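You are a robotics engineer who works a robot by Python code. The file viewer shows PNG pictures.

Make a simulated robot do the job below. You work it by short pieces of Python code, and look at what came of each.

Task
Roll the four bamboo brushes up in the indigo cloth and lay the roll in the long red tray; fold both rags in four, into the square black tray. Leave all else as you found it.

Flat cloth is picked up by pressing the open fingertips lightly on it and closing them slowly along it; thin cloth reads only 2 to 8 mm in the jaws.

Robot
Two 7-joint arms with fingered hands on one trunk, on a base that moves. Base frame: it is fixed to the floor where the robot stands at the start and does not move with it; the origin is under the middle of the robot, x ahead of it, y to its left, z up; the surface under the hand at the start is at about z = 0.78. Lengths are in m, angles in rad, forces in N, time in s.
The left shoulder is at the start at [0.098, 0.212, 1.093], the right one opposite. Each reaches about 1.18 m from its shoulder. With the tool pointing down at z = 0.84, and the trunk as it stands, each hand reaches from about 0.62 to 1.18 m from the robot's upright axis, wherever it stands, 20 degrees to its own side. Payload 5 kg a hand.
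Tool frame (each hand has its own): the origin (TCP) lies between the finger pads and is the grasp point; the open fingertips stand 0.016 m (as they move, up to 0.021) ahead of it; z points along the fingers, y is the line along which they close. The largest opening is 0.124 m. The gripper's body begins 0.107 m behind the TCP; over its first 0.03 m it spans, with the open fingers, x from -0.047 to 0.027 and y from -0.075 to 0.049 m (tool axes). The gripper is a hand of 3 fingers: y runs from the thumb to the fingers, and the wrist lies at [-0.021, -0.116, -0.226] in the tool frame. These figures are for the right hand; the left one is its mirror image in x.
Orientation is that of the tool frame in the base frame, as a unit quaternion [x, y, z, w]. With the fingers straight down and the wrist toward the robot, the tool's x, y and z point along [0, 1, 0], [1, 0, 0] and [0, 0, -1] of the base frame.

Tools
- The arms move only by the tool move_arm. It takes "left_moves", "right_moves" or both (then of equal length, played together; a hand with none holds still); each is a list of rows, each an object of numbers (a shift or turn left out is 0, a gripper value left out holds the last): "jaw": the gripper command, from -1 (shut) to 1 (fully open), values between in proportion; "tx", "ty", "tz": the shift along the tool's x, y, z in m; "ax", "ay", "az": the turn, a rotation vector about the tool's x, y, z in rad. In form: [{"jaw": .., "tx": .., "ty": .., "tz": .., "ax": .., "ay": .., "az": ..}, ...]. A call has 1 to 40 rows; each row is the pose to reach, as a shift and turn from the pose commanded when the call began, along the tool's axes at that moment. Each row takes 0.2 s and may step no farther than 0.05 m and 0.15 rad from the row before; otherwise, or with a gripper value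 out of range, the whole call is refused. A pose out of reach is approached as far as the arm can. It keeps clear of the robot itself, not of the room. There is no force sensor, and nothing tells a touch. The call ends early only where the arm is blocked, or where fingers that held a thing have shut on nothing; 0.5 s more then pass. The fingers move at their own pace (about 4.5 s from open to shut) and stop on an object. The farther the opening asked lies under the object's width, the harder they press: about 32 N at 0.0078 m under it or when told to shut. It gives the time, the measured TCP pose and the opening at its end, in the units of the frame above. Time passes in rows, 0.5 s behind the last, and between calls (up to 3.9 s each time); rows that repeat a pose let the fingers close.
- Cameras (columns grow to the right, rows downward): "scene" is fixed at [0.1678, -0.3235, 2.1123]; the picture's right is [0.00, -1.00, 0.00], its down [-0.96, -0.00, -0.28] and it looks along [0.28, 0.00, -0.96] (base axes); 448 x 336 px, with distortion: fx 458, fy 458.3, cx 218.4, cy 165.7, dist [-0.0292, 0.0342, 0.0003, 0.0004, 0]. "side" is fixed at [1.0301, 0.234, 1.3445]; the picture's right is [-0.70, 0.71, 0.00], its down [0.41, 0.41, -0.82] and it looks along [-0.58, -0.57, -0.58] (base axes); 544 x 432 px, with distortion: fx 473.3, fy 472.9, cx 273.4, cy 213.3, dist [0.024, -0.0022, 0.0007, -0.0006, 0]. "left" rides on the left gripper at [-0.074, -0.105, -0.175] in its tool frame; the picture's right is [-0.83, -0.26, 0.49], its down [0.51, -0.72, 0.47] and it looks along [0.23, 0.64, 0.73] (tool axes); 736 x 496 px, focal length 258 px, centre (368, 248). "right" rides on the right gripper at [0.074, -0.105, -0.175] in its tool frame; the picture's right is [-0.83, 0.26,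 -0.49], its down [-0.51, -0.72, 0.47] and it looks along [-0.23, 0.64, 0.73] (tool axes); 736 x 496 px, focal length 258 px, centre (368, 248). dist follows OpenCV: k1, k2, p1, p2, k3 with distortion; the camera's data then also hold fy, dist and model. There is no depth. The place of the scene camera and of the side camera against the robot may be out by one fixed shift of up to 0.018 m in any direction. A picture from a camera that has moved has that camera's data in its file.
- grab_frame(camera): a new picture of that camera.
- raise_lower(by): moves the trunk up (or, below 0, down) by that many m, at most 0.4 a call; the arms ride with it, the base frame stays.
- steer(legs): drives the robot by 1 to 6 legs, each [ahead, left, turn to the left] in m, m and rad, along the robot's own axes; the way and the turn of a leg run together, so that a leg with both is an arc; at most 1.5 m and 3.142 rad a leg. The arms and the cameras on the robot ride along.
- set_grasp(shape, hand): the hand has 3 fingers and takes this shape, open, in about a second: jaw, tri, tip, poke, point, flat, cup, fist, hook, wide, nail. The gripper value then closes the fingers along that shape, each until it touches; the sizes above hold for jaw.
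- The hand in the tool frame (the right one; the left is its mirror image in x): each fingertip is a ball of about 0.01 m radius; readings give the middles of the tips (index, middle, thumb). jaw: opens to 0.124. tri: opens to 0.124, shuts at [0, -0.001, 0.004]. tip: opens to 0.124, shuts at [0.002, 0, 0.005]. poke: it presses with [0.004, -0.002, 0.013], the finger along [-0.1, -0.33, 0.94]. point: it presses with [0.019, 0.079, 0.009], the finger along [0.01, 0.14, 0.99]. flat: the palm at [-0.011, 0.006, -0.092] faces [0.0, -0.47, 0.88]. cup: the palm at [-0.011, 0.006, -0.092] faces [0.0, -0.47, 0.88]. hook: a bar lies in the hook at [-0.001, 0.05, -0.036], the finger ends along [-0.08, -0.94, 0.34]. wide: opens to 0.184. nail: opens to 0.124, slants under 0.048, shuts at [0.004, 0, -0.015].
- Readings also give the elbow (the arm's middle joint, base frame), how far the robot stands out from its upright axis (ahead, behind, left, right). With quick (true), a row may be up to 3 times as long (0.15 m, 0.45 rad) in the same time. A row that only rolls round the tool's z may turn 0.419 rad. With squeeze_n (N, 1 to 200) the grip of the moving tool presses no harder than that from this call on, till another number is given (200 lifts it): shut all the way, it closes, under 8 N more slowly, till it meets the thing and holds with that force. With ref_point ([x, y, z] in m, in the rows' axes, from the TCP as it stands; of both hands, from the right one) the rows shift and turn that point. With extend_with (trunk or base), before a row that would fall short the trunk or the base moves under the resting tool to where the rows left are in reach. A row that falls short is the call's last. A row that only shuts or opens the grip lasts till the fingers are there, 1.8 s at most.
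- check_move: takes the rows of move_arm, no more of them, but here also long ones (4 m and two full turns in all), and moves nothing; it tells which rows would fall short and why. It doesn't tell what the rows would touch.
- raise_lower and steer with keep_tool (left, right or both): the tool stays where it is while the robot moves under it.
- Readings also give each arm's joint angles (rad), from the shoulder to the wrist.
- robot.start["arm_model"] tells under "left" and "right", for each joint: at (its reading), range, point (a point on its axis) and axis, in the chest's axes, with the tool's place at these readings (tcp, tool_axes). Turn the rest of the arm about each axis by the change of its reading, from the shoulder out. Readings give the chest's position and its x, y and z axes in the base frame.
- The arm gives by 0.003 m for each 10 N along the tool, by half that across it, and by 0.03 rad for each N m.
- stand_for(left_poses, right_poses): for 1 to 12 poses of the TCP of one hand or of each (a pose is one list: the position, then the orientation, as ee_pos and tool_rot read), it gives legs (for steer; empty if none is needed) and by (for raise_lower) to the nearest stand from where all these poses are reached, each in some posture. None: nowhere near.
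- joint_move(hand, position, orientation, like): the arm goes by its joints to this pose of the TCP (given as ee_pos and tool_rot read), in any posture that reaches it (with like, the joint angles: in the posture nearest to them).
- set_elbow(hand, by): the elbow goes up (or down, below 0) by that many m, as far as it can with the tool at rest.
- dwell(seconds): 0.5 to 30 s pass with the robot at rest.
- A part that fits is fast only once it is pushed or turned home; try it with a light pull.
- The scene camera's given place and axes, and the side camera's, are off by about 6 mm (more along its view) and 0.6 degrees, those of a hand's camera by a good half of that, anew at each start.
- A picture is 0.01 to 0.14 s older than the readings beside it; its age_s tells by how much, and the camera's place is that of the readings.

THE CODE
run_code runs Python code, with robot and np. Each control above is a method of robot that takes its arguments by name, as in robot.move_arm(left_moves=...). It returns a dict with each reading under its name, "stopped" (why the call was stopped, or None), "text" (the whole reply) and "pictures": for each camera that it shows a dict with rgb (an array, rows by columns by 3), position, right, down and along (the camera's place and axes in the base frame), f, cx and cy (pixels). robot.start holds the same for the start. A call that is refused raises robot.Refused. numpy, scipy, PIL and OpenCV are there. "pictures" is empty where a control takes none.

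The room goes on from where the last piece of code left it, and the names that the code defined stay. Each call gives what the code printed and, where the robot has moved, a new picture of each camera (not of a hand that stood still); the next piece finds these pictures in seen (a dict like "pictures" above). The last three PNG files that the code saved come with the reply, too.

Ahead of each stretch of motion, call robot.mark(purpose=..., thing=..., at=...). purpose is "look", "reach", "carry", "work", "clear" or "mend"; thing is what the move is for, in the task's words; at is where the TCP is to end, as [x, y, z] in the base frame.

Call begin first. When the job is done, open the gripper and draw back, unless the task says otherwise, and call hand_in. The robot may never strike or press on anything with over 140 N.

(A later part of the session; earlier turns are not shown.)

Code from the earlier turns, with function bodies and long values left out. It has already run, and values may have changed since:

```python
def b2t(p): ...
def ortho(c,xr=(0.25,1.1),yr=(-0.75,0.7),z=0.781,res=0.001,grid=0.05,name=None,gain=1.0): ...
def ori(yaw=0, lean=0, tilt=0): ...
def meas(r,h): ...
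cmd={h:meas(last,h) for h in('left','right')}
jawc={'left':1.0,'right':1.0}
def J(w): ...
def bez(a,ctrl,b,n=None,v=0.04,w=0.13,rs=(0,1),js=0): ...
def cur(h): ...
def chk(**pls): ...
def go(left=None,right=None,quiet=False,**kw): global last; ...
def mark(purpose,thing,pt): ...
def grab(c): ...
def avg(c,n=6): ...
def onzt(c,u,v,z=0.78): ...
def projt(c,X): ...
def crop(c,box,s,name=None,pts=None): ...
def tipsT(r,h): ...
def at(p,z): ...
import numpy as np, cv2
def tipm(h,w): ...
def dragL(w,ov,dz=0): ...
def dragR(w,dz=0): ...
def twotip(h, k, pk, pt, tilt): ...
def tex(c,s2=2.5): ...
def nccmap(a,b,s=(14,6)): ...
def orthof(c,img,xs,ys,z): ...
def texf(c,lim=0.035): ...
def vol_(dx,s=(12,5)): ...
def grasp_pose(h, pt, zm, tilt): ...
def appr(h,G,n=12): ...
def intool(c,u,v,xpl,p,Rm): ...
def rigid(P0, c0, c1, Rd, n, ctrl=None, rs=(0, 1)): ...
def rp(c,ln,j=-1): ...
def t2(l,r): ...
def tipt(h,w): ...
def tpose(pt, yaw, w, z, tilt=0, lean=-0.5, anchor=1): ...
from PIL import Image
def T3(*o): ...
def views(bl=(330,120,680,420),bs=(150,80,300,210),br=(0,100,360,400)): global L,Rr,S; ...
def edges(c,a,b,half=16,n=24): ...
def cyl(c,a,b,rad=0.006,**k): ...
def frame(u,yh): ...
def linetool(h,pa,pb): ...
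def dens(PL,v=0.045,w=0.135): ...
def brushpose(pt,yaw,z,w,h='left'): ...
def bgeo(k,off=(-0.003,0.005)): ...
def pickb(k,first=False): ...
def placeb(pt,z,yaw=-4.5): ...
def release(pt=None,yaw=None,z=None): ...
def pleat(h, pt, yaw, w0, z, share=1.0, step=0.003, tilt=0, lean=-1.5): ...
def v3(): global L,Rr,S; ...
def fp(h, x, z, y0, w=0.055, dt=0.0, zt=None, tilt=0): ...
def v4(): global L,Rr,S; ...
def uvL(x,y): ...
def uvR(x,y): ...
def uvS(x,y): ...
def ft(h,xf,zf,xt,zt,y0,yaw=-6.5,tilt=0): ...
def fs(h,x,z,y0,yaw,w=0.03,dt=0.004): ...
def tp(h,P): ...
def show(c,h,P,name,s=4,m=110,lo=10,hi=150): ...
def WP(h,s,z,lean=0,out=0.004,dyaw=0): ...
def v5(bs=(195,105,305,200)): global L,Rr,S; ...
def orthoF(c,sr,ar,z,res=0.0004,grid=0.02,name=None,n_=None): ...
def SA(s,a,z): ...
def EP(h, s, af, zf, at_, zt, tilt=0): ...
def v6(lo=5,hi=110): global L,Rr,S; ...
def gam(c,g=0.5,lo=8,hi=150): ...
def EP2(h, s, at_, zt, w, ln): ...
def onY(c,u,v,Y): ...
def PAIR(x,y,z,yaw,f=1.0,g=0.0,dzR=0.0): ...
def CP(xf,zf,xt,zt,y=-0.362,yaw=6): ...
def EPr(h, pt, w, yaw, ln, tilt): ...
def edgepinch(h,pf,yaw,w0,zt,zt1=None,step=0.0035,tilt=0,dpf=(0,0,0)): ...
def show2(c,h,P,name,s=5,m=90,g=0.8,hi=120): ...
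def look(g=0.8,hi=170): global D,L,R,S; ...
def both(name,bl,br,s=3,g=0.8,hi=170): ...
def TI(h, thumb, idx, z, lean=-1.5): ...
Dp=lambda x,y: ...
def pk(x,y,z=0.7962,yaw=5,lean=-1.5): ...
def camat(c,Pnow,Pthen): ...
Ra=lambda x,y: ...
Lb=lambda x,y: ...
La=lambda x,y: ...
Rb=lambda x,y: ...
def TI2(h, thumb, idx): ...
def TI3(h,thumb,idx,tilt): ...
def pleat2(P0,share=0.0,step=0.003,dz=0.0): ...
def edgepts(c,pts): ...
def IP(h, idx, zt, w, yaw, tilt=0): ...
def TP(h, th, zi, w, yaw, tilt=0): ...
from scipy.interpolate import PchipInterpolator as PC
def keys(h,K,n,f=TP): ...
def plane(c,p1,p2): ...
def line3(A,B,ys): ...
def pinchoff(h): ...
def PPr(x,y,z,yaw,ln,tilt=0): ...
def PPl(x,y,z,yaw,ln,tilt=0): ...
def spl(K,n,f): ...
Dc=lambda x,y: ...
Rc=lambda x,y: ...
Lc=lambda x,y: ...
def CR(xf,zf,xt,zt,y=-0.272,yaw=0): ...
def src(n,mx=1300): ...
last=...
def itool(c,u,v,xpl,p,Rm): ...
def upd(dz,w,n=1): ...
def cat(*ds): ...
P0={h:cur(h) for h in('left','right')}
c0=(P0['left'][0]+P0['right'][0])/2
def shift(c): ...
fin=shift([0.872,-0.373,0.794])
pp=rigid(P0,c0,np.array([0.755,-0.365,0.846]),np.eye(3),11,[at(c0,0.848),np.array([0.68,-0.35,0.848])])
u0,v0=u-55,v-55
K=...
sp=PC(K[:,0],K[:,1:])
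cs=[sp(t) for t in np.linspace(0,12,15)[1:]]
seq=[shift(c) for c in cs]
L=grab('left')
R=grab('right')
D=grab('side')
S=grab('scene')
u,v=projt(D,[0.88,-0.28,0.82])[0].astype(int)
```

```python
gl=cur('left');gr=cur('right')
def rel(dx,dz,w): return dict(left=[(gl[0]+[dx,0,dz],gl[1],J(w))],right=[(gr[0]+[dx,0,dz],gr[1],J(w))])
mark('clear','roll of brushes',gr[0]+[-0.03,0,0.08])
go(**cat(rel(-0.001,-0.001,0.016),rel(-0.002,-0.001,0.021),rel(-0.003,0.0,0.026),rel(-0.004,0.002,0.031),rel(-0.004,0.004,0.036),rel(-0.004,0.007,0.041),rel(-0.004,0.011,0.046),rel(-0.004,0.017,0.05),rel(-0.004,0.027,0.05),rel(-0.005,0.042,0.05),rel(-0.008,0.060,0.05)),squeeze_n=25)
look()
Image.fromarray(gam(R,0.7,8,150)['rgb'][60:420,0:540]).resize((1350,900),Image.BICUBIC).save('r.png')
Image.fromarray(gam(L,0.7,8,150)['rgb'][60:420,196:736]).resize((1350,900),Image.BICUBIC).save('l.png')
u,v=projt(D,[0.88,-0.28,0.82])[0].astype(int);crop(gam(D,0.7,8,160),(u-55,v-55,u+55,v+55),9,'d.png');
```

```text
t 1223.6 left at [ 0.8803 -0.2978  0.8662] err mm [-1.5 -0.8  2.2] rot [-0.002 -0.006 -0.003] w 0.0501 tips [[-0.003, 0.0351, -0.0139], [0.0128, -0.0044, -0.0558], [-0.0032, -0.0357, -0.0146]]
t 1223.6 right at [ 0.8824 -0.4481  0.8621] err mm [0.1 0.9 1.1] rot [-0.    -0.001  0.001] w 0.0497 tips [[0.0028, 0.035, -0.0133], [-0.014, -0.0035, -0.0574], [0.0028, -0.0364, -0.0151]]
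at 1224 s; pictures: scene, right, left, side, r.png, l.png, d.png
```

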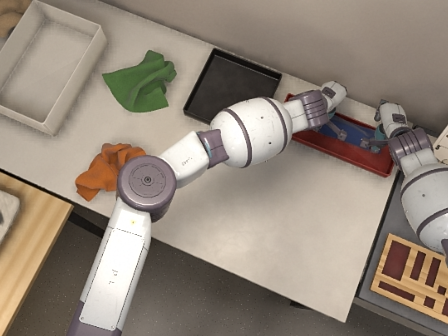

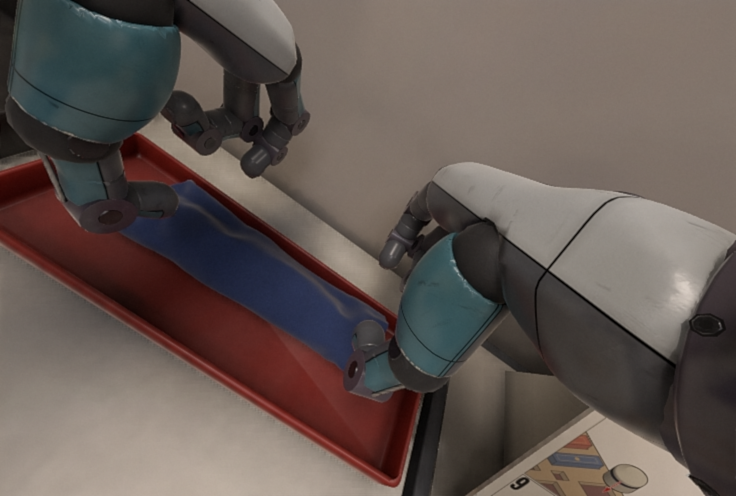

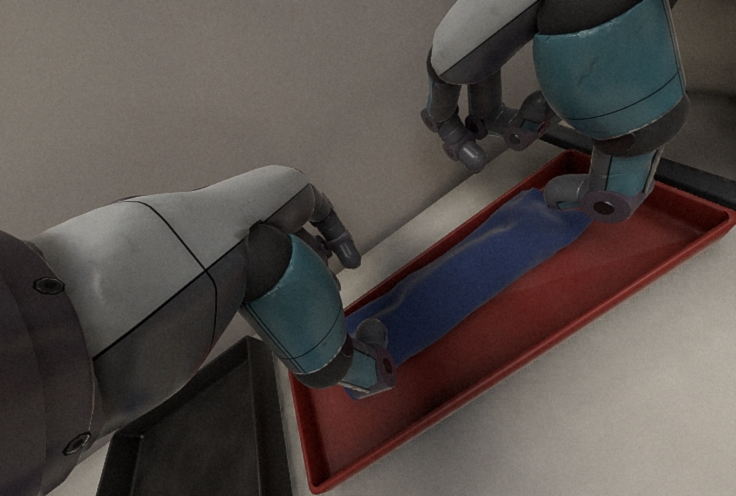

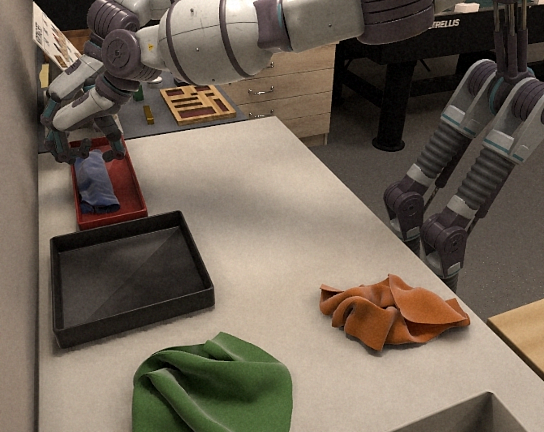

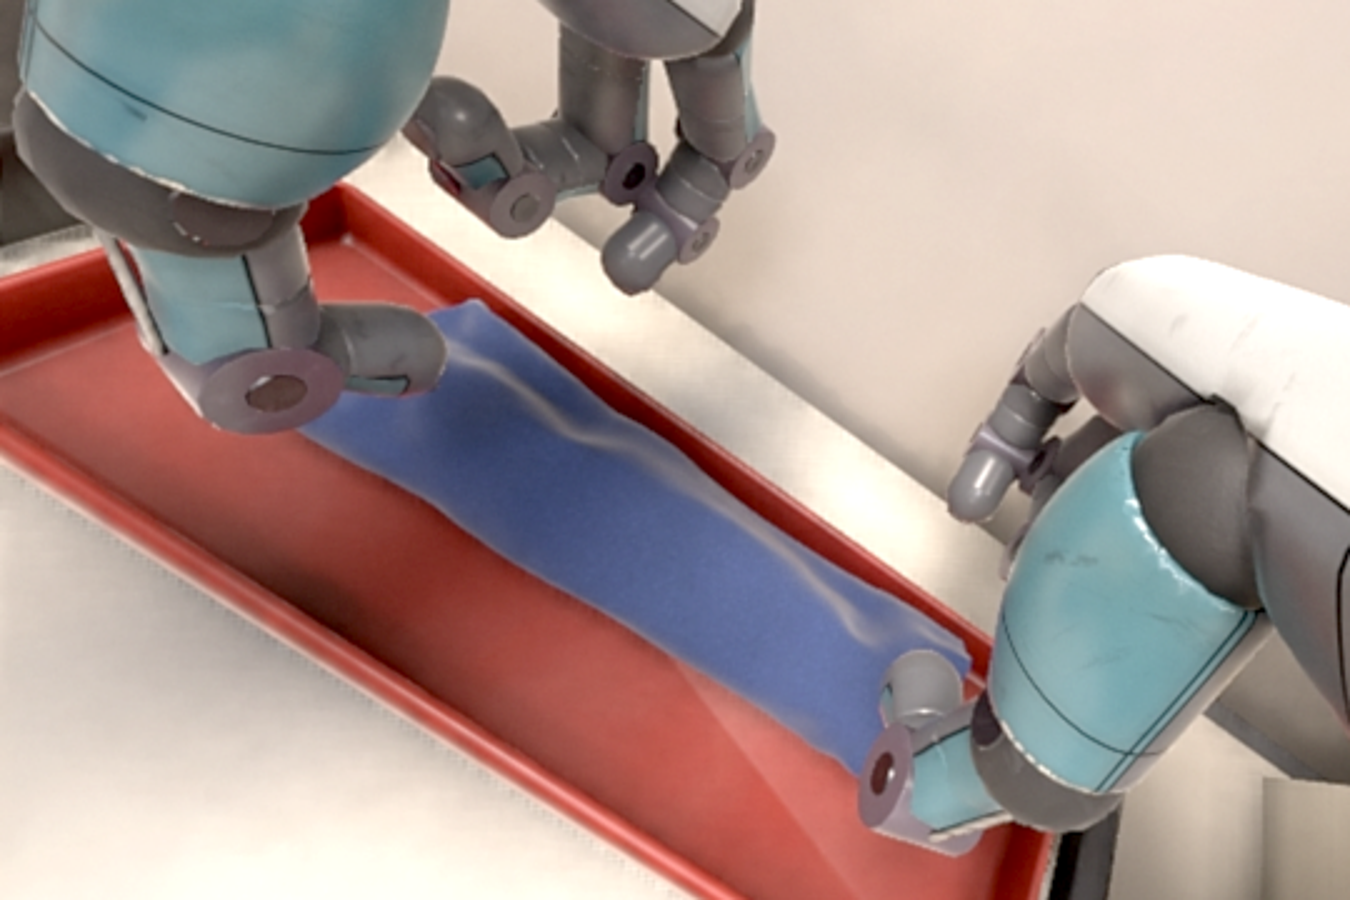

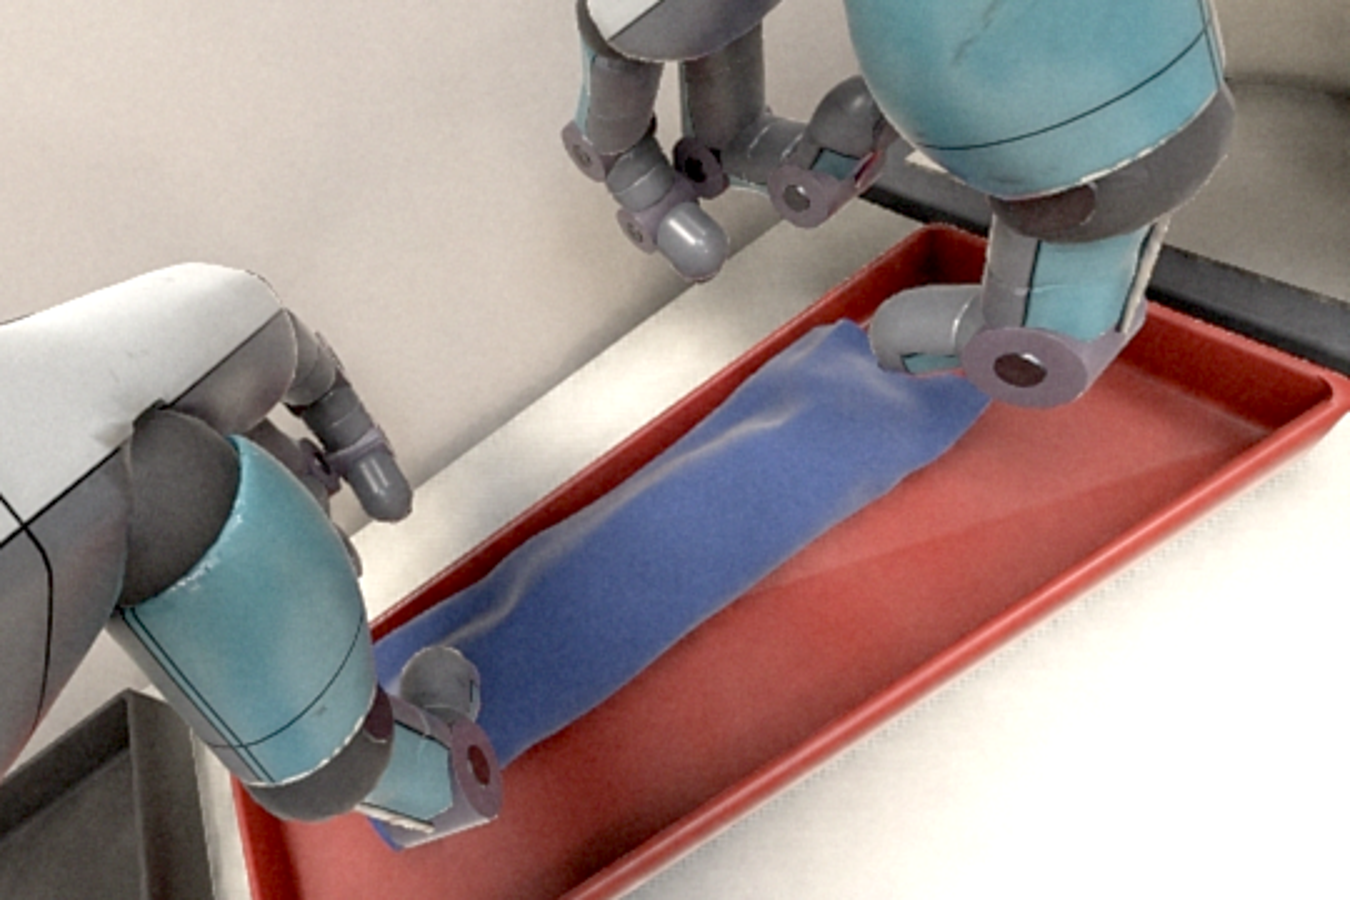

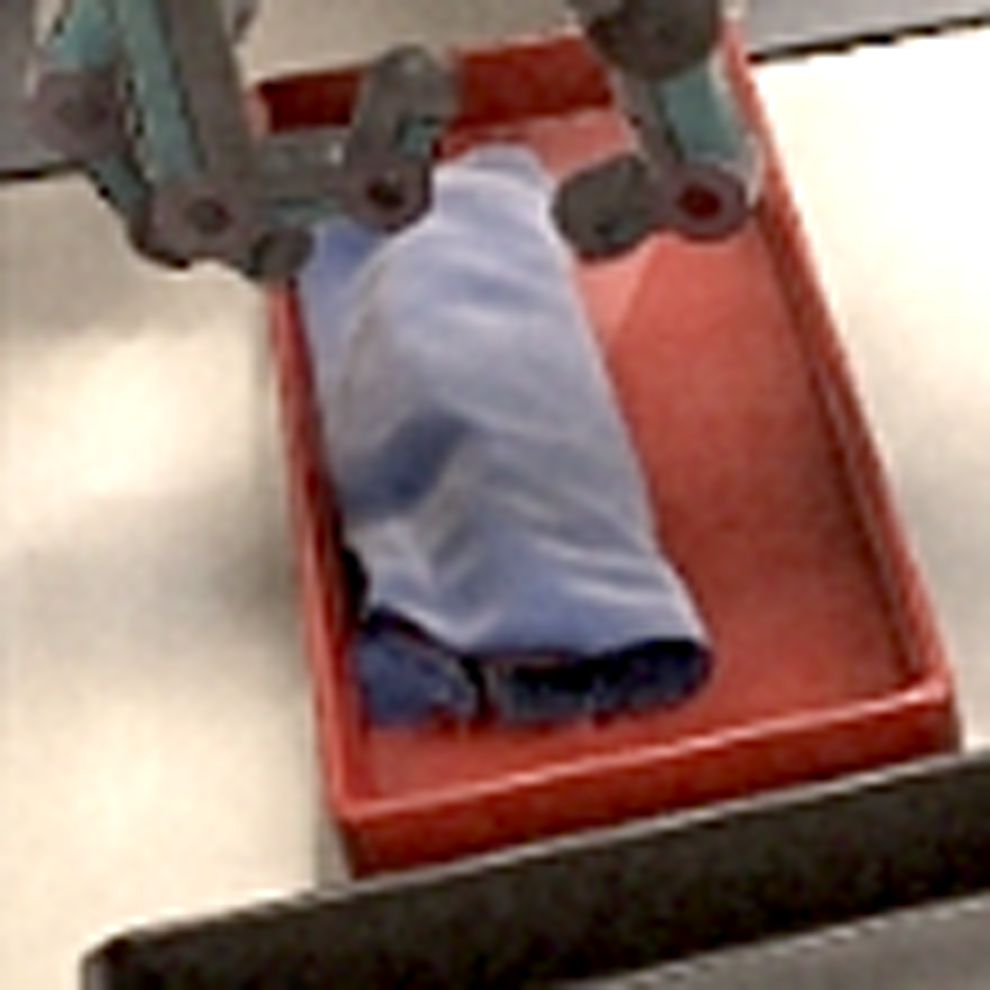

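```python
S=avg('scene',8);D=avg('side',8)
a=ortho(S,xr=(0.3,1.02),yr=(-0.2,0.6),res=0.0009,name='a.png')
b=ortho(D,xr=(0.3,1.02),yr=(-0.2,0.6),res=0.0009,name='b.png')
Image.fromarray(cv2.resize(S['rgb'],None,fx=2.5,fy=2.5,interpolation=cv2.INTER_CUBIC)).save('c.png')
```

```text
at 1224 s; pictures: a.png, b.png, c.png
```

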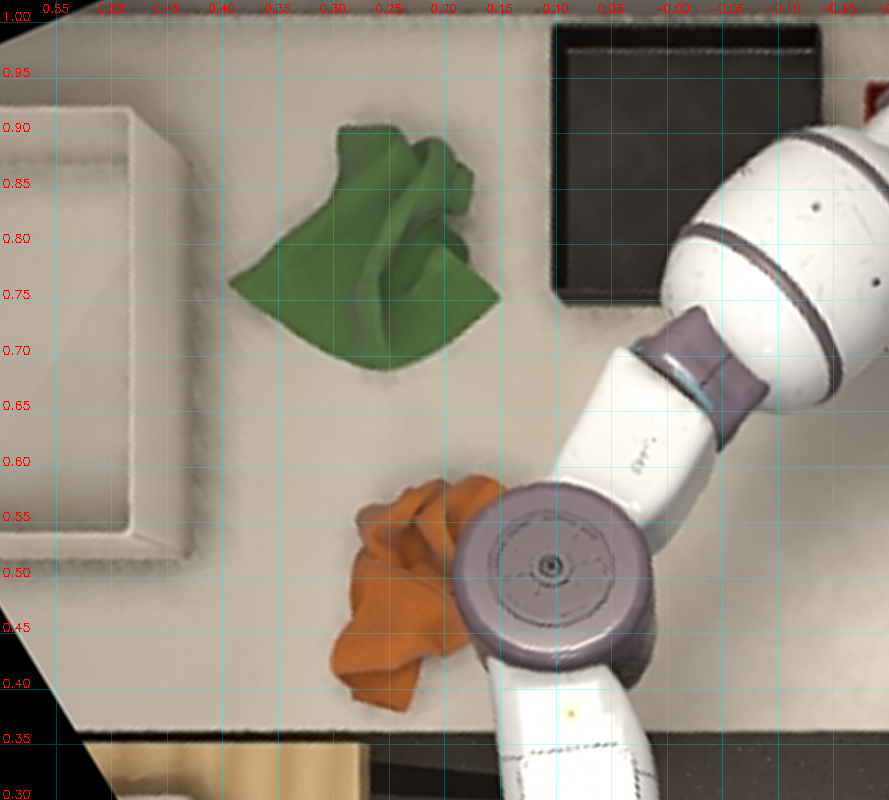

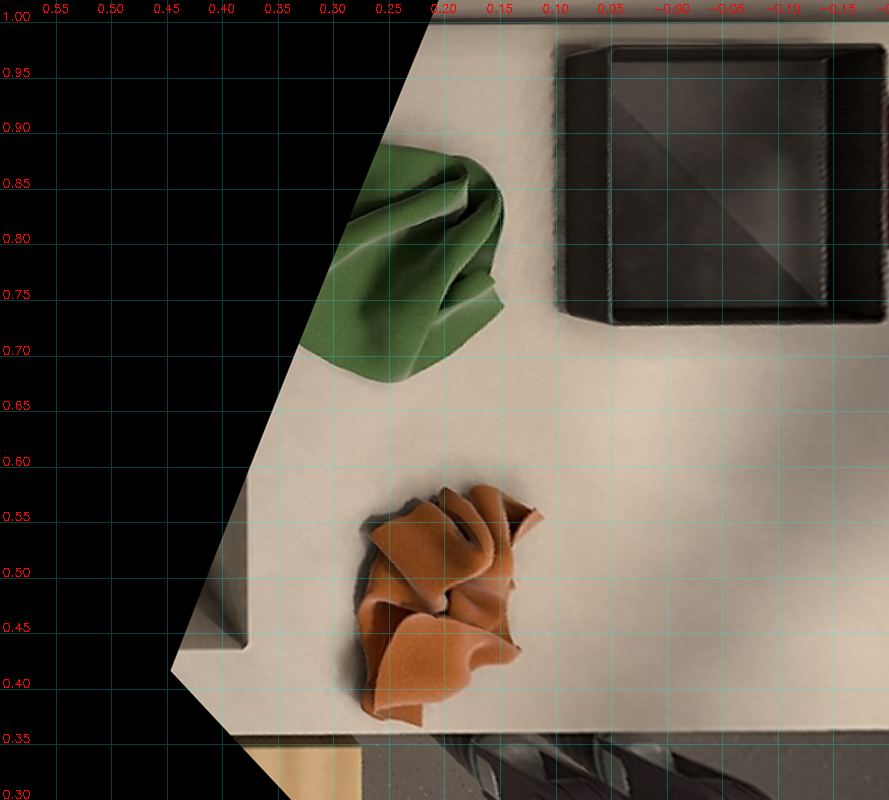

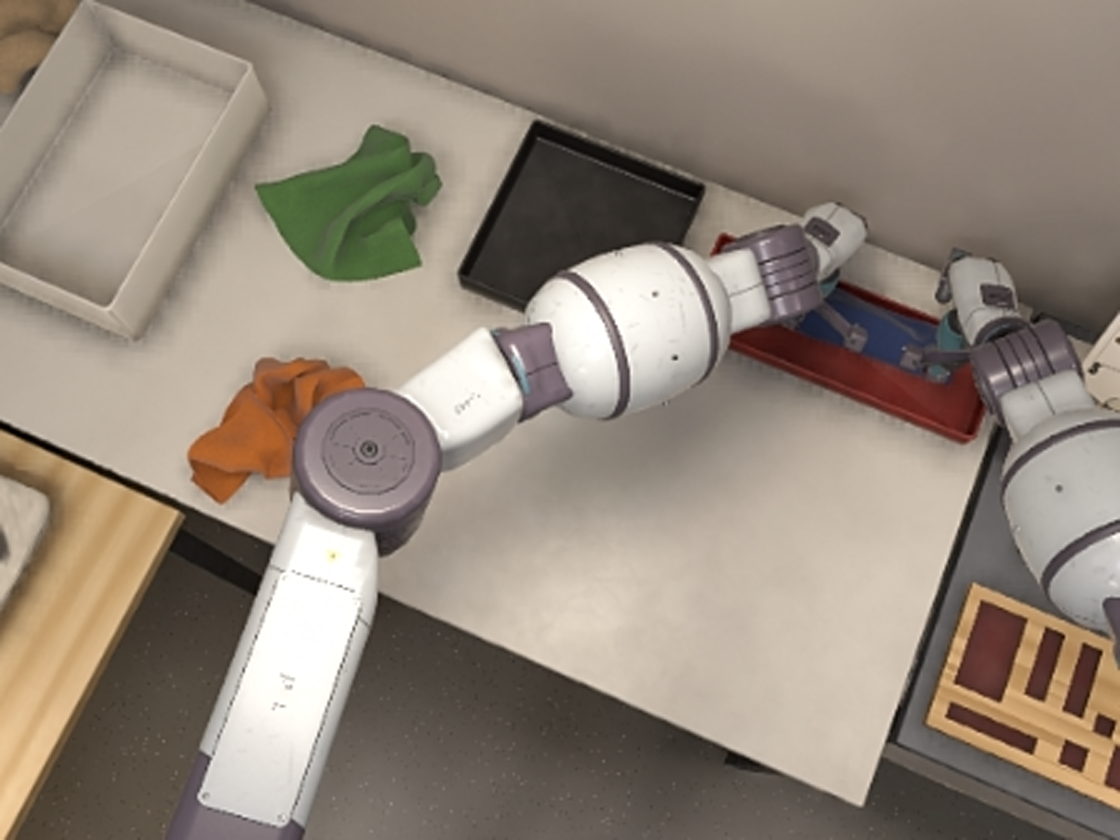

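```python
import re
import io,contextlib
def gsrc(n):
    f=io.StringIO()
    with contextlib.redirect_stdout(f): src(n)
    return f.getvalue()
for n in range(1,40):
    s=gsrc(n)
    if 'go(' in s or 'steer' in s or 'raise_lower' in s:
        print(n,len(s),re.findall(r"mark\([^\n]*",s)[:2])
```

```text
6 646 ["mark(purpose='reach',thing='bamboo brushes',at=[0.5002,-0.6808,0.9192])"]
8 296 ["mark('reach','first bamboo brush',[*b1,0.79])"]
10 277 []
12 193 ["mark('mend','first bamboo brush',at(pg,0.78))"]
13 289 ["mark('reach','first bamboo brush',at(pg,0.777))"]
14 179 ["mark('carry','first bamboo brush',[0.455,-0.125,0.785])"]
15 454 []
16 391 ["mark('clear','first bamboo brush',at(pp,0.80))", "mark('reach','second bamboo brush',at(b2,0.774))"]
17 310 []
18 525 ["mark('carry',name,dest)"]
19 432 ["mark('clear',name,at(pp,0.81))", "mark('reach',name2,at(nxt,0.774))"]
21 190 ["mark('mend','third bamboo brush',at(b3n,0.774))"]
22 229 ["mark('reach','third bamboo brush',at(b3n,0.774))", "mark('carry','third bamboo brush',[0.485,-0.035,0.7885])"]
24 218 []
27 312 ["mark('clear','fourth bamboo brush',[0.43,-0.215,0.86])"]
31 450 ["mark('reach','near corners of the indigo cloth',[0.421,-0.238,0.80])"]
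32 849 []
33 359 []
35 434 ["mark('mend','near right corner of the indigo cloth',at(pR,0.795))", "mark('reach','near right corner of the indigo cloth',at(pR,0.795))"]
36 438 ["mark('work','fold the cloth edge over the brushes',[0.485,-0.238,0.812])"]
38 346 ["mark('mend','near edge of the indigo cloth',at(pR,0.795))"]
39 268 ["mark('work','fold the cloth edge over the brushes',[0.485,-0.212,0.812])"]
at 1224 s; pictures: none, as the robot has not moved
```

```python
import linecache
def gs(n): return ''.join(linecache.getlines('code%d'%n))
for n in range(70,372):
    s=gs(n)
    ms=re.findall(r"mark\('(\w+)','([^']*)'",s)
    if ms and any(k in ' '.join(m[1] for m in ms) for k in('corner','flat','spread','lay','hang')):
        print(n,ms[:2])
```

```text
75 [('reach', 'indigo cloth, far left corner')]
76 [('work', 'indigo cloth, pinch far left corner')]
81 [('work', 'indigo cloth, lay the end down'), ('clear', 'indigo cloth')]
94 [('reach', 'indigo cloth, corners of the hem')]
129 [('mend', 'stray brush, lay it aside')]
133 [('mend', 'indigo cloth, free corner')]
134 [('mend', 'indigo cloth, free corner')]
at 1224 s; pictures: none, as the robot has not moved
```

```python
Image.fromarray(D['rgb']).save('a.png')
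print(projt(D,[[0.80,0.25,0.78],[0.49,0.22,0.78]]),projt(S,[[0.80,0.25,0.78],[0.49,0.22,0.78]]))
crop(D,(370,170,544,310),7,'b.png');crop(D,(250,290,480,432),5,'c.png');
print(last.keys())
```

```text
[[201.9675 400.9778]
 [389.8213 318.5813]] [[146.4974  81.4583]
 [110.012  170.4951]]
dict_keys(['stopped', 'text', 't', 'left_ee_pos', 'left_tool_rot', 'left_width', 'left_shape', 'left_fingertips', 'left_joint angles', 'left_elbow', 'right_ee_pos', 'right_tool_rot', 'right_width', 'right_shape', 'right_fingertips', 'right_joint angles', 'right_elbow', "left joints allow a turn about the tool's z of", "right joints allow a turn about the tool's z of", 'trunk travel left (down, up)', 'robot x, y, heading', 'stands out', 'chest position', 'chest axes', 'pictures'])
at 1224 s; pictures: a.png, b.png, c.png
```

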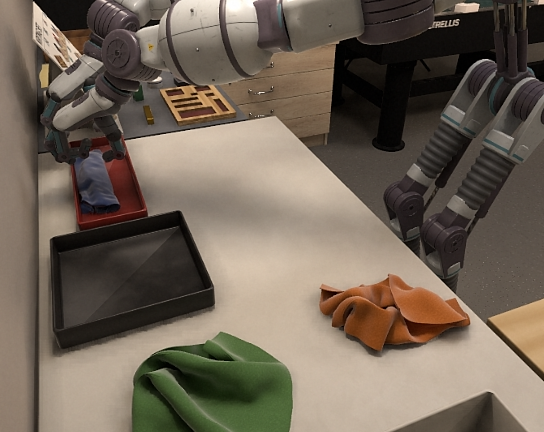

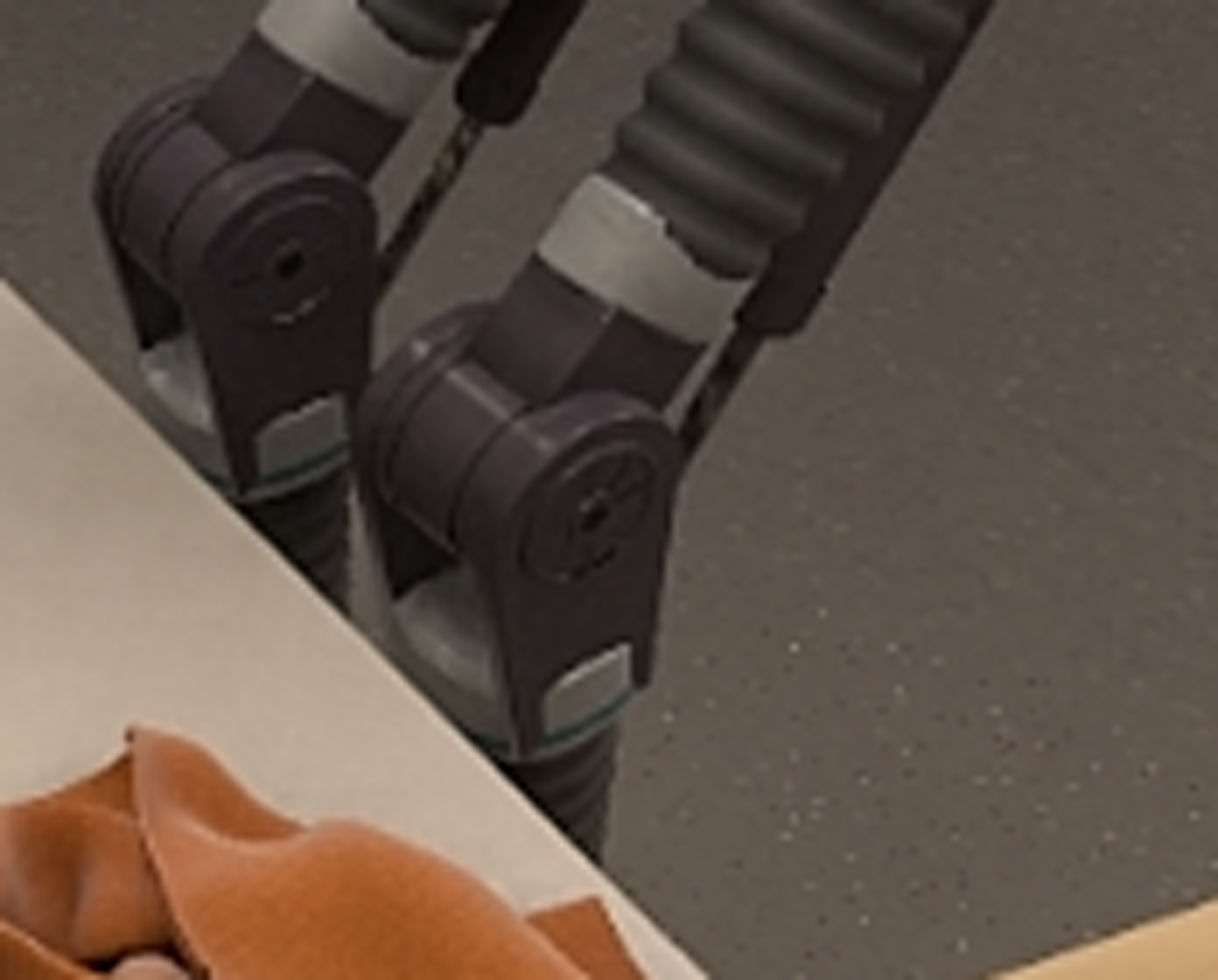

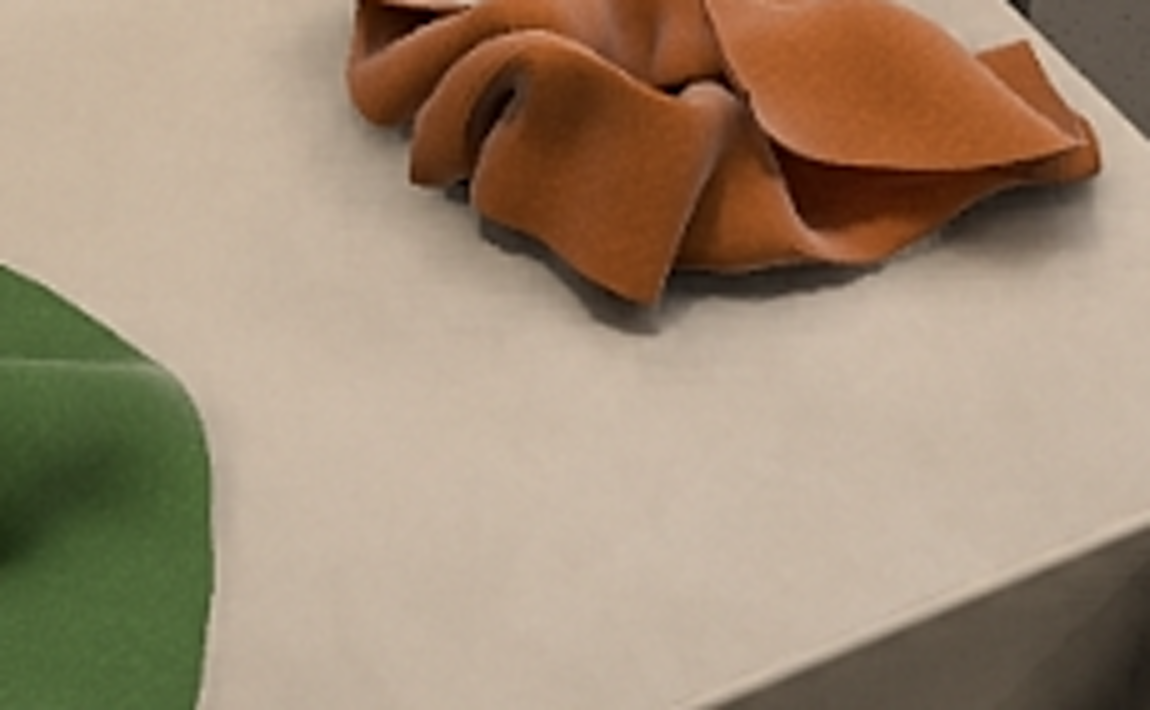

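```python
a=crop(D,(305,260,485,365),6);b=crop(D,(120,322,300,432),6)
Image.fromarray(np.vstack([a,b])).save('a.png')
S0=robot.start['pictures']['scene']
crop(S0,(60,35,190,215),6,'b.png');
print(last['robot x, y, heading'],last['stands out'],last['trunk travel left (down, up)'])
print(b2t(list(last['robot x, y, heading'][:2])+[0]))
```

```text
[-0.2196, -0.2442, -0.413] [1.07, 0.26, 0.39, 0.46] [-0.483, 0.08]
[-0.1031 -0.3118  0.    ]
at 1224 s; pictures: a.png, b.png
```

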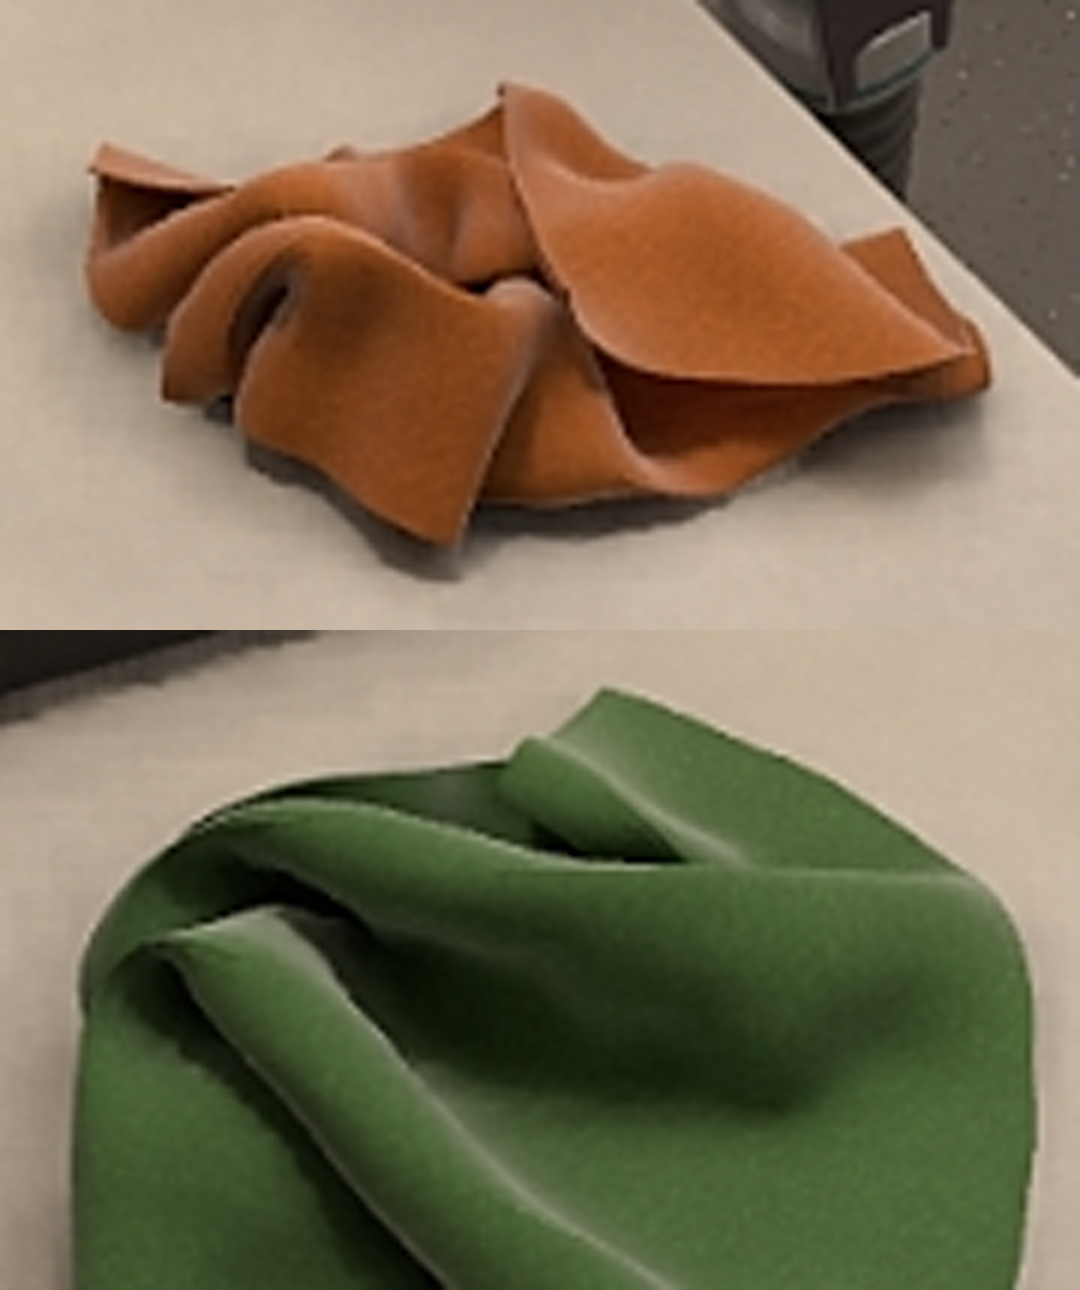

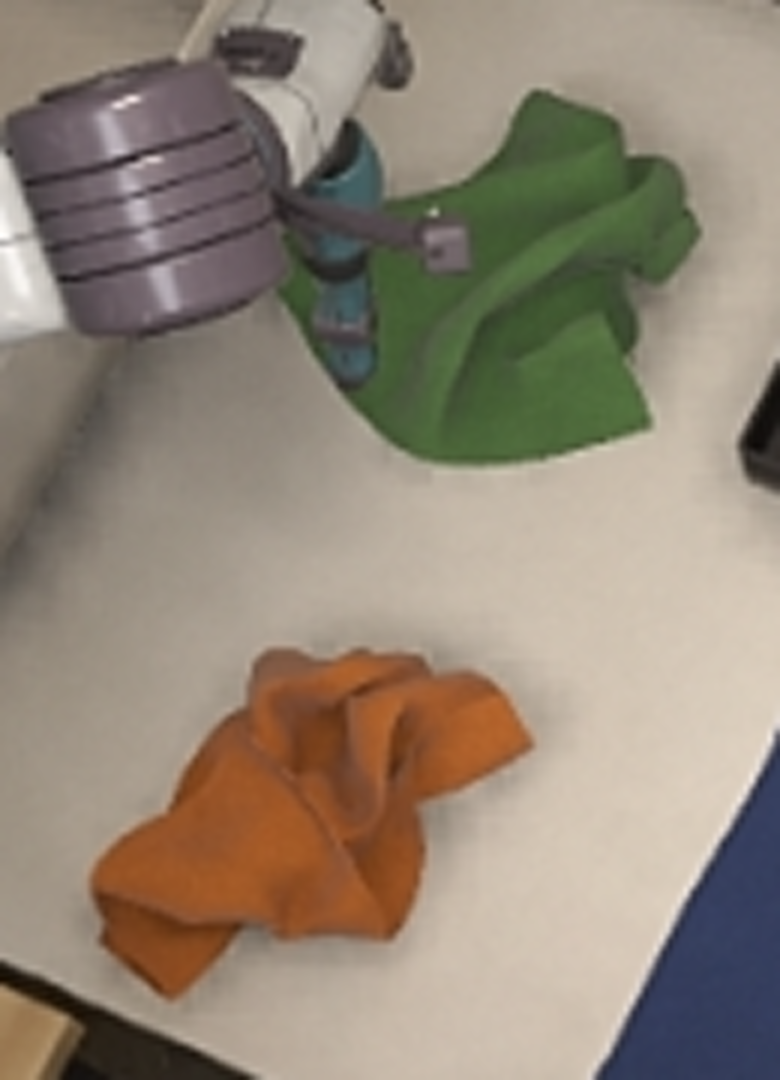

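```python
aL,aR=cur('left'),cur('right')
bL=(np.array([0.72,0.04,0.955]),ori(-22,-1.5,-4),aL[2]);bR=(np.array([0.71,-0.17,0.945]),ori(24,-1.5,0),aR[2])
pl=bez(aL,[aL[0]+[-0.01,0,0.08],(0.80,-0.15,0.96)],bL,n=12);pr=bez(aR,[aR[0]+[-0.01,0,0.08],(0.80,-0.34,0.955)],bR,n=12)
c=chk(left=pl,right=pr)
if 'every row' in c['text']:
    mark('clear','roll in the red tray',bL[0])
    go(left=pl,right=pr)
    mark('reach','green rag',(0.72,0.29,0.955))
    for h in('left','right'):
        r=robot.set_grasp(shape='jaw',hand=h);last=r;jawc[h]=1.0
    r=robot.steer(legs=[[0,0.25,0]]);last=r;print(r['stopped'],b2t(list(r['robot x, y, heading'][:2])+[0]),r['robot x, y, heading'][2])
    for h in('left','right'): cmd[h]=meas(r,h);print(h,cmd[h][0],b2t(r[h+'_elbow']))
    look()
    ortho(gam(S,0.8,5,220),xr=(0.74,1.0),yr=(-0.62,-0.12),z=0.80,res=0.0005,grid=0,name='a.png')
```

```text
CHECK every row is in reach
left fingertips at the last pose, as now bent (base frame): [[0.697, -0.28, 0.969], [0.678, -0.242, 1.012], [0.647, -0.229, 0.969]]
right fingertips at the last pose, as now bent (base frame): [[0.617, -0.437, 0.959], [0.577, -0.453, 1.002], [0.546, -0.438, 0.959]]
t 1227.2 left at [0.7192 0.0402 0.9549] err mm [-0.8  0.2 -0.1] rot [-0.003 -0.003 -0.001] w 0.0501 tips [[-0.003, 0.0351, -0.0139], [0.0128, -0.0044, -0.0558], [-0.0032, -0.0357, -0.0146]]
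t 1227.2 right at [ 0.7099 -0.1697  0.9453] err mm [-0.1  0.3  0.3] rot [ 0.005 -0.002 -0.   ] w 0.0497 tips [[0.0028, 0.035, -0.0133], [-0.014, -0.0035, -0.0574], [0.0028, -0.0364, -0.0151]]
None [-0.1036 -0.06    0.    ] -0.408
left [0.7198 0.2916 0.9556] [0.227  0.5437 1.2801]
right [0.7103 0.082  0.9456] [ 0.422  -0.3479  1.3462]
at 1235 s; pictures: scene, right, left, side, a.png
```

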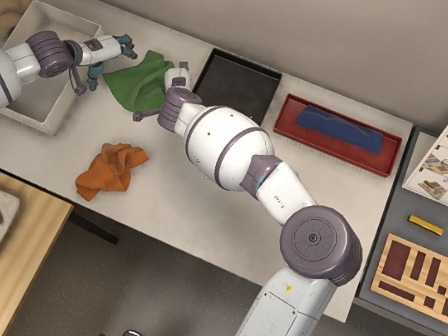

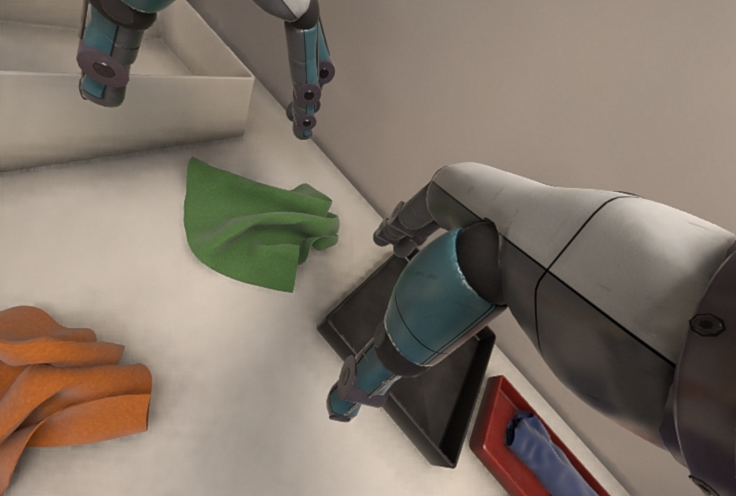

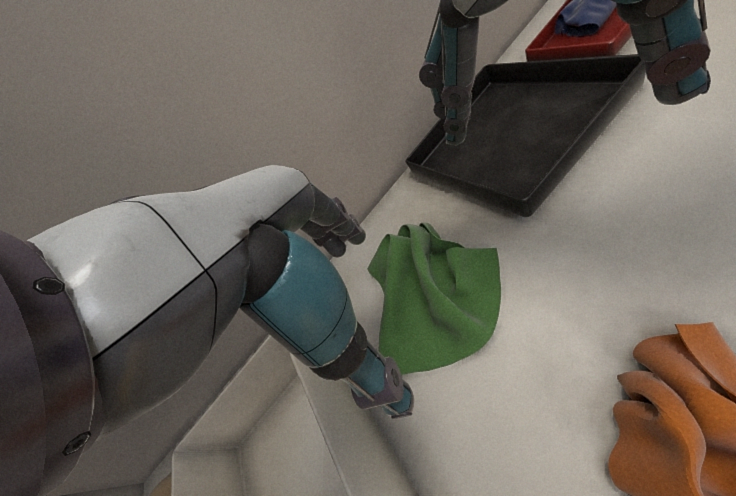

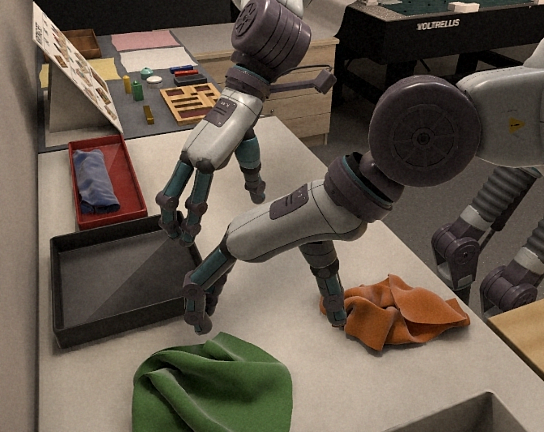

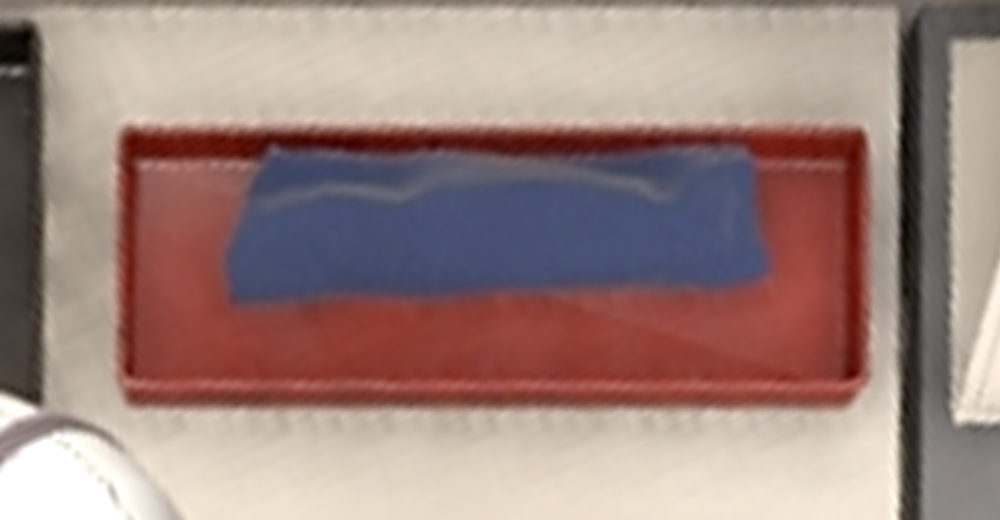

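```python
kw=dict(xr=(0.66,0.94),yr=(0.11,0.45),z=0.782,res=0.0005,grid=0.02)
Image.fromarray(np.vstack([np.hstack([ortho(gam(R,0.8,10,200),**kw),ortho(gam(L,0.8,10,170),**kw)])])).save('a.png')
a=crop(gam(R,0.8,10,200),(170,140,360,310),4);b=crop(gam(L,0.8,10,150),(340,210,530,380),4)
Image.fromarray(np.hstack([a,b])).save('b.png')
```

```text
at 1235 s; pictures: a.png, b.png
```

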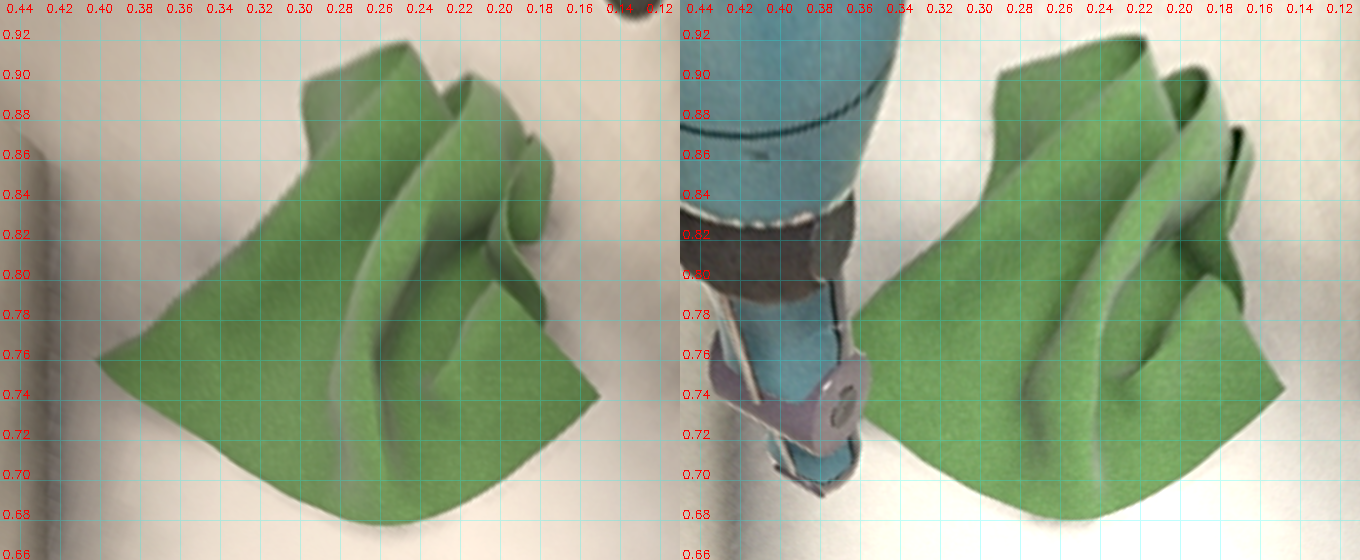

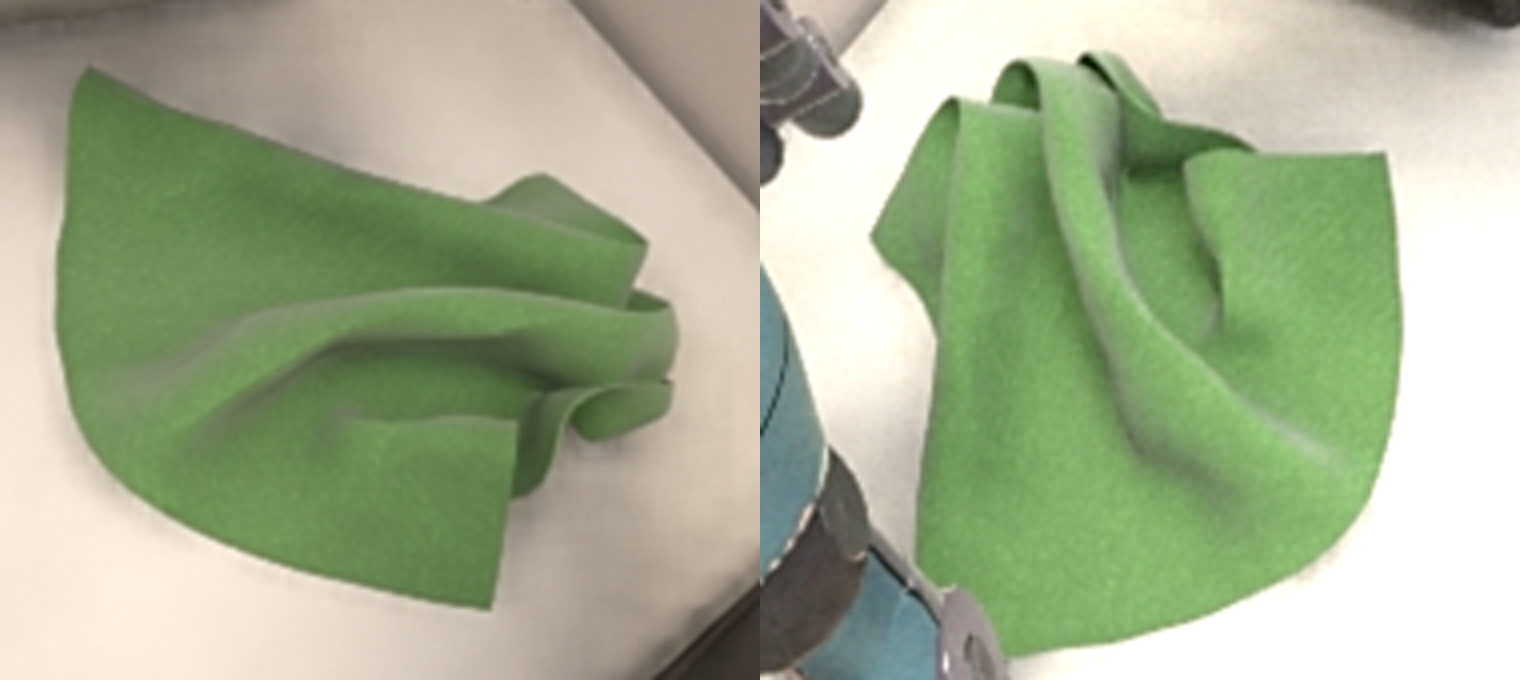

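```python
W0=0.040
thA=np.array([0.752,0.367]);thB=np.array([0.7395,0.169])
HA=EPr('left',at(thA,0.822),W0,-65,-1.0,-2);HB=EPr('right',at(thB,0.822),W0,60,-1.0,2)
print(HA[0],HB[0],tp('left',HA),tp('right',HB))
aL,aR=cur('left'),cur('right')
pl=bez(aL,[(0.745,0.335,0.94),HA[0]+[0,0,0.06]],HA,n=16,rs=(0,0.85));pr=bez(aR,[(0.73,0.13,0.93),HB[0]+[0,-0.01,0.06]],HB,n=16,rs=(0,0.85))
c=chk(left=pl,right=pr)
if 'every row' in c['text']:
    mark('reach','green rag, two corners',HA[0])
    go(left=pl,right=pr)
    look()
    kw=dict(xr=(0.66,0.88),yr=(0.11,0.45),z=0.782,res=0.0005,grid=0.02)
    Image.fromarray(np.vstack([np.hstack([ortho(gam(R,0.8,10,200),**kw),ortho(gam(L,0.8,10,170),**kw)])])).save('a.png')
    GA=EPr('left',at(thA,0.792),W0,-65,-1.0,-2);GB=EPr('right',at(thB,0.792),W0,60,-1.0,2)
    show2(L,'left',GA,'b.png',hi=170);show2(R,'right',GB,'c.png',hi=190)
```

```text
[0.765  0.3389 0.8263] [0.7548 0.1959 0.8263] [[0.7695 0.3084 0.8215]
 [0.7926 0.3186 0.8224]
 [0.752  0.367  0.822 ]] [[0.762  0.2259 0.8215]
 [0.7841 0.2137 0.8224]
 [0.7395 0.169  0.822 ]]
CHECK every row is in reach
left fingertips at the last pose, as now bent (base frame): [[0.829, -0.068, 0.823], [0.855, -0.069, 0.823], [0.834, 0.076, 0.823]]
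right fingertips at the last pose, as now bent (base frame): [[0.821, -0.077, 0.821], [0.837, -0.095, 0.822], [0.712, -0.166, 0.823]]
t 1241.5 left at [0.7659 0.3385 0.8264] err mm [ 1.  -0.4  0.1] rot [-0.001 -0.001  0.002] w 0.0413 tips [[-0.0087, 0.0301, 0.0057], [0.0151, 0.0304, 0.0055], [-0.0006, -0.0312, 0.0028]]
t 1241.5 right at [0.7556 0.1951 0.8256] err mm [ 0.8 -0.8 -0.7] rot [-0.002  0.003 -0.001] w 0.0425 tips [[0.008, 0.0291, 0.0035], [-0.0158, 0.0306, 0.0051], [-0.0004, -0.0311, 0.0036]]
at 1241 s; pictures: scene, right, left, side, a.png, b.png, c.png
```

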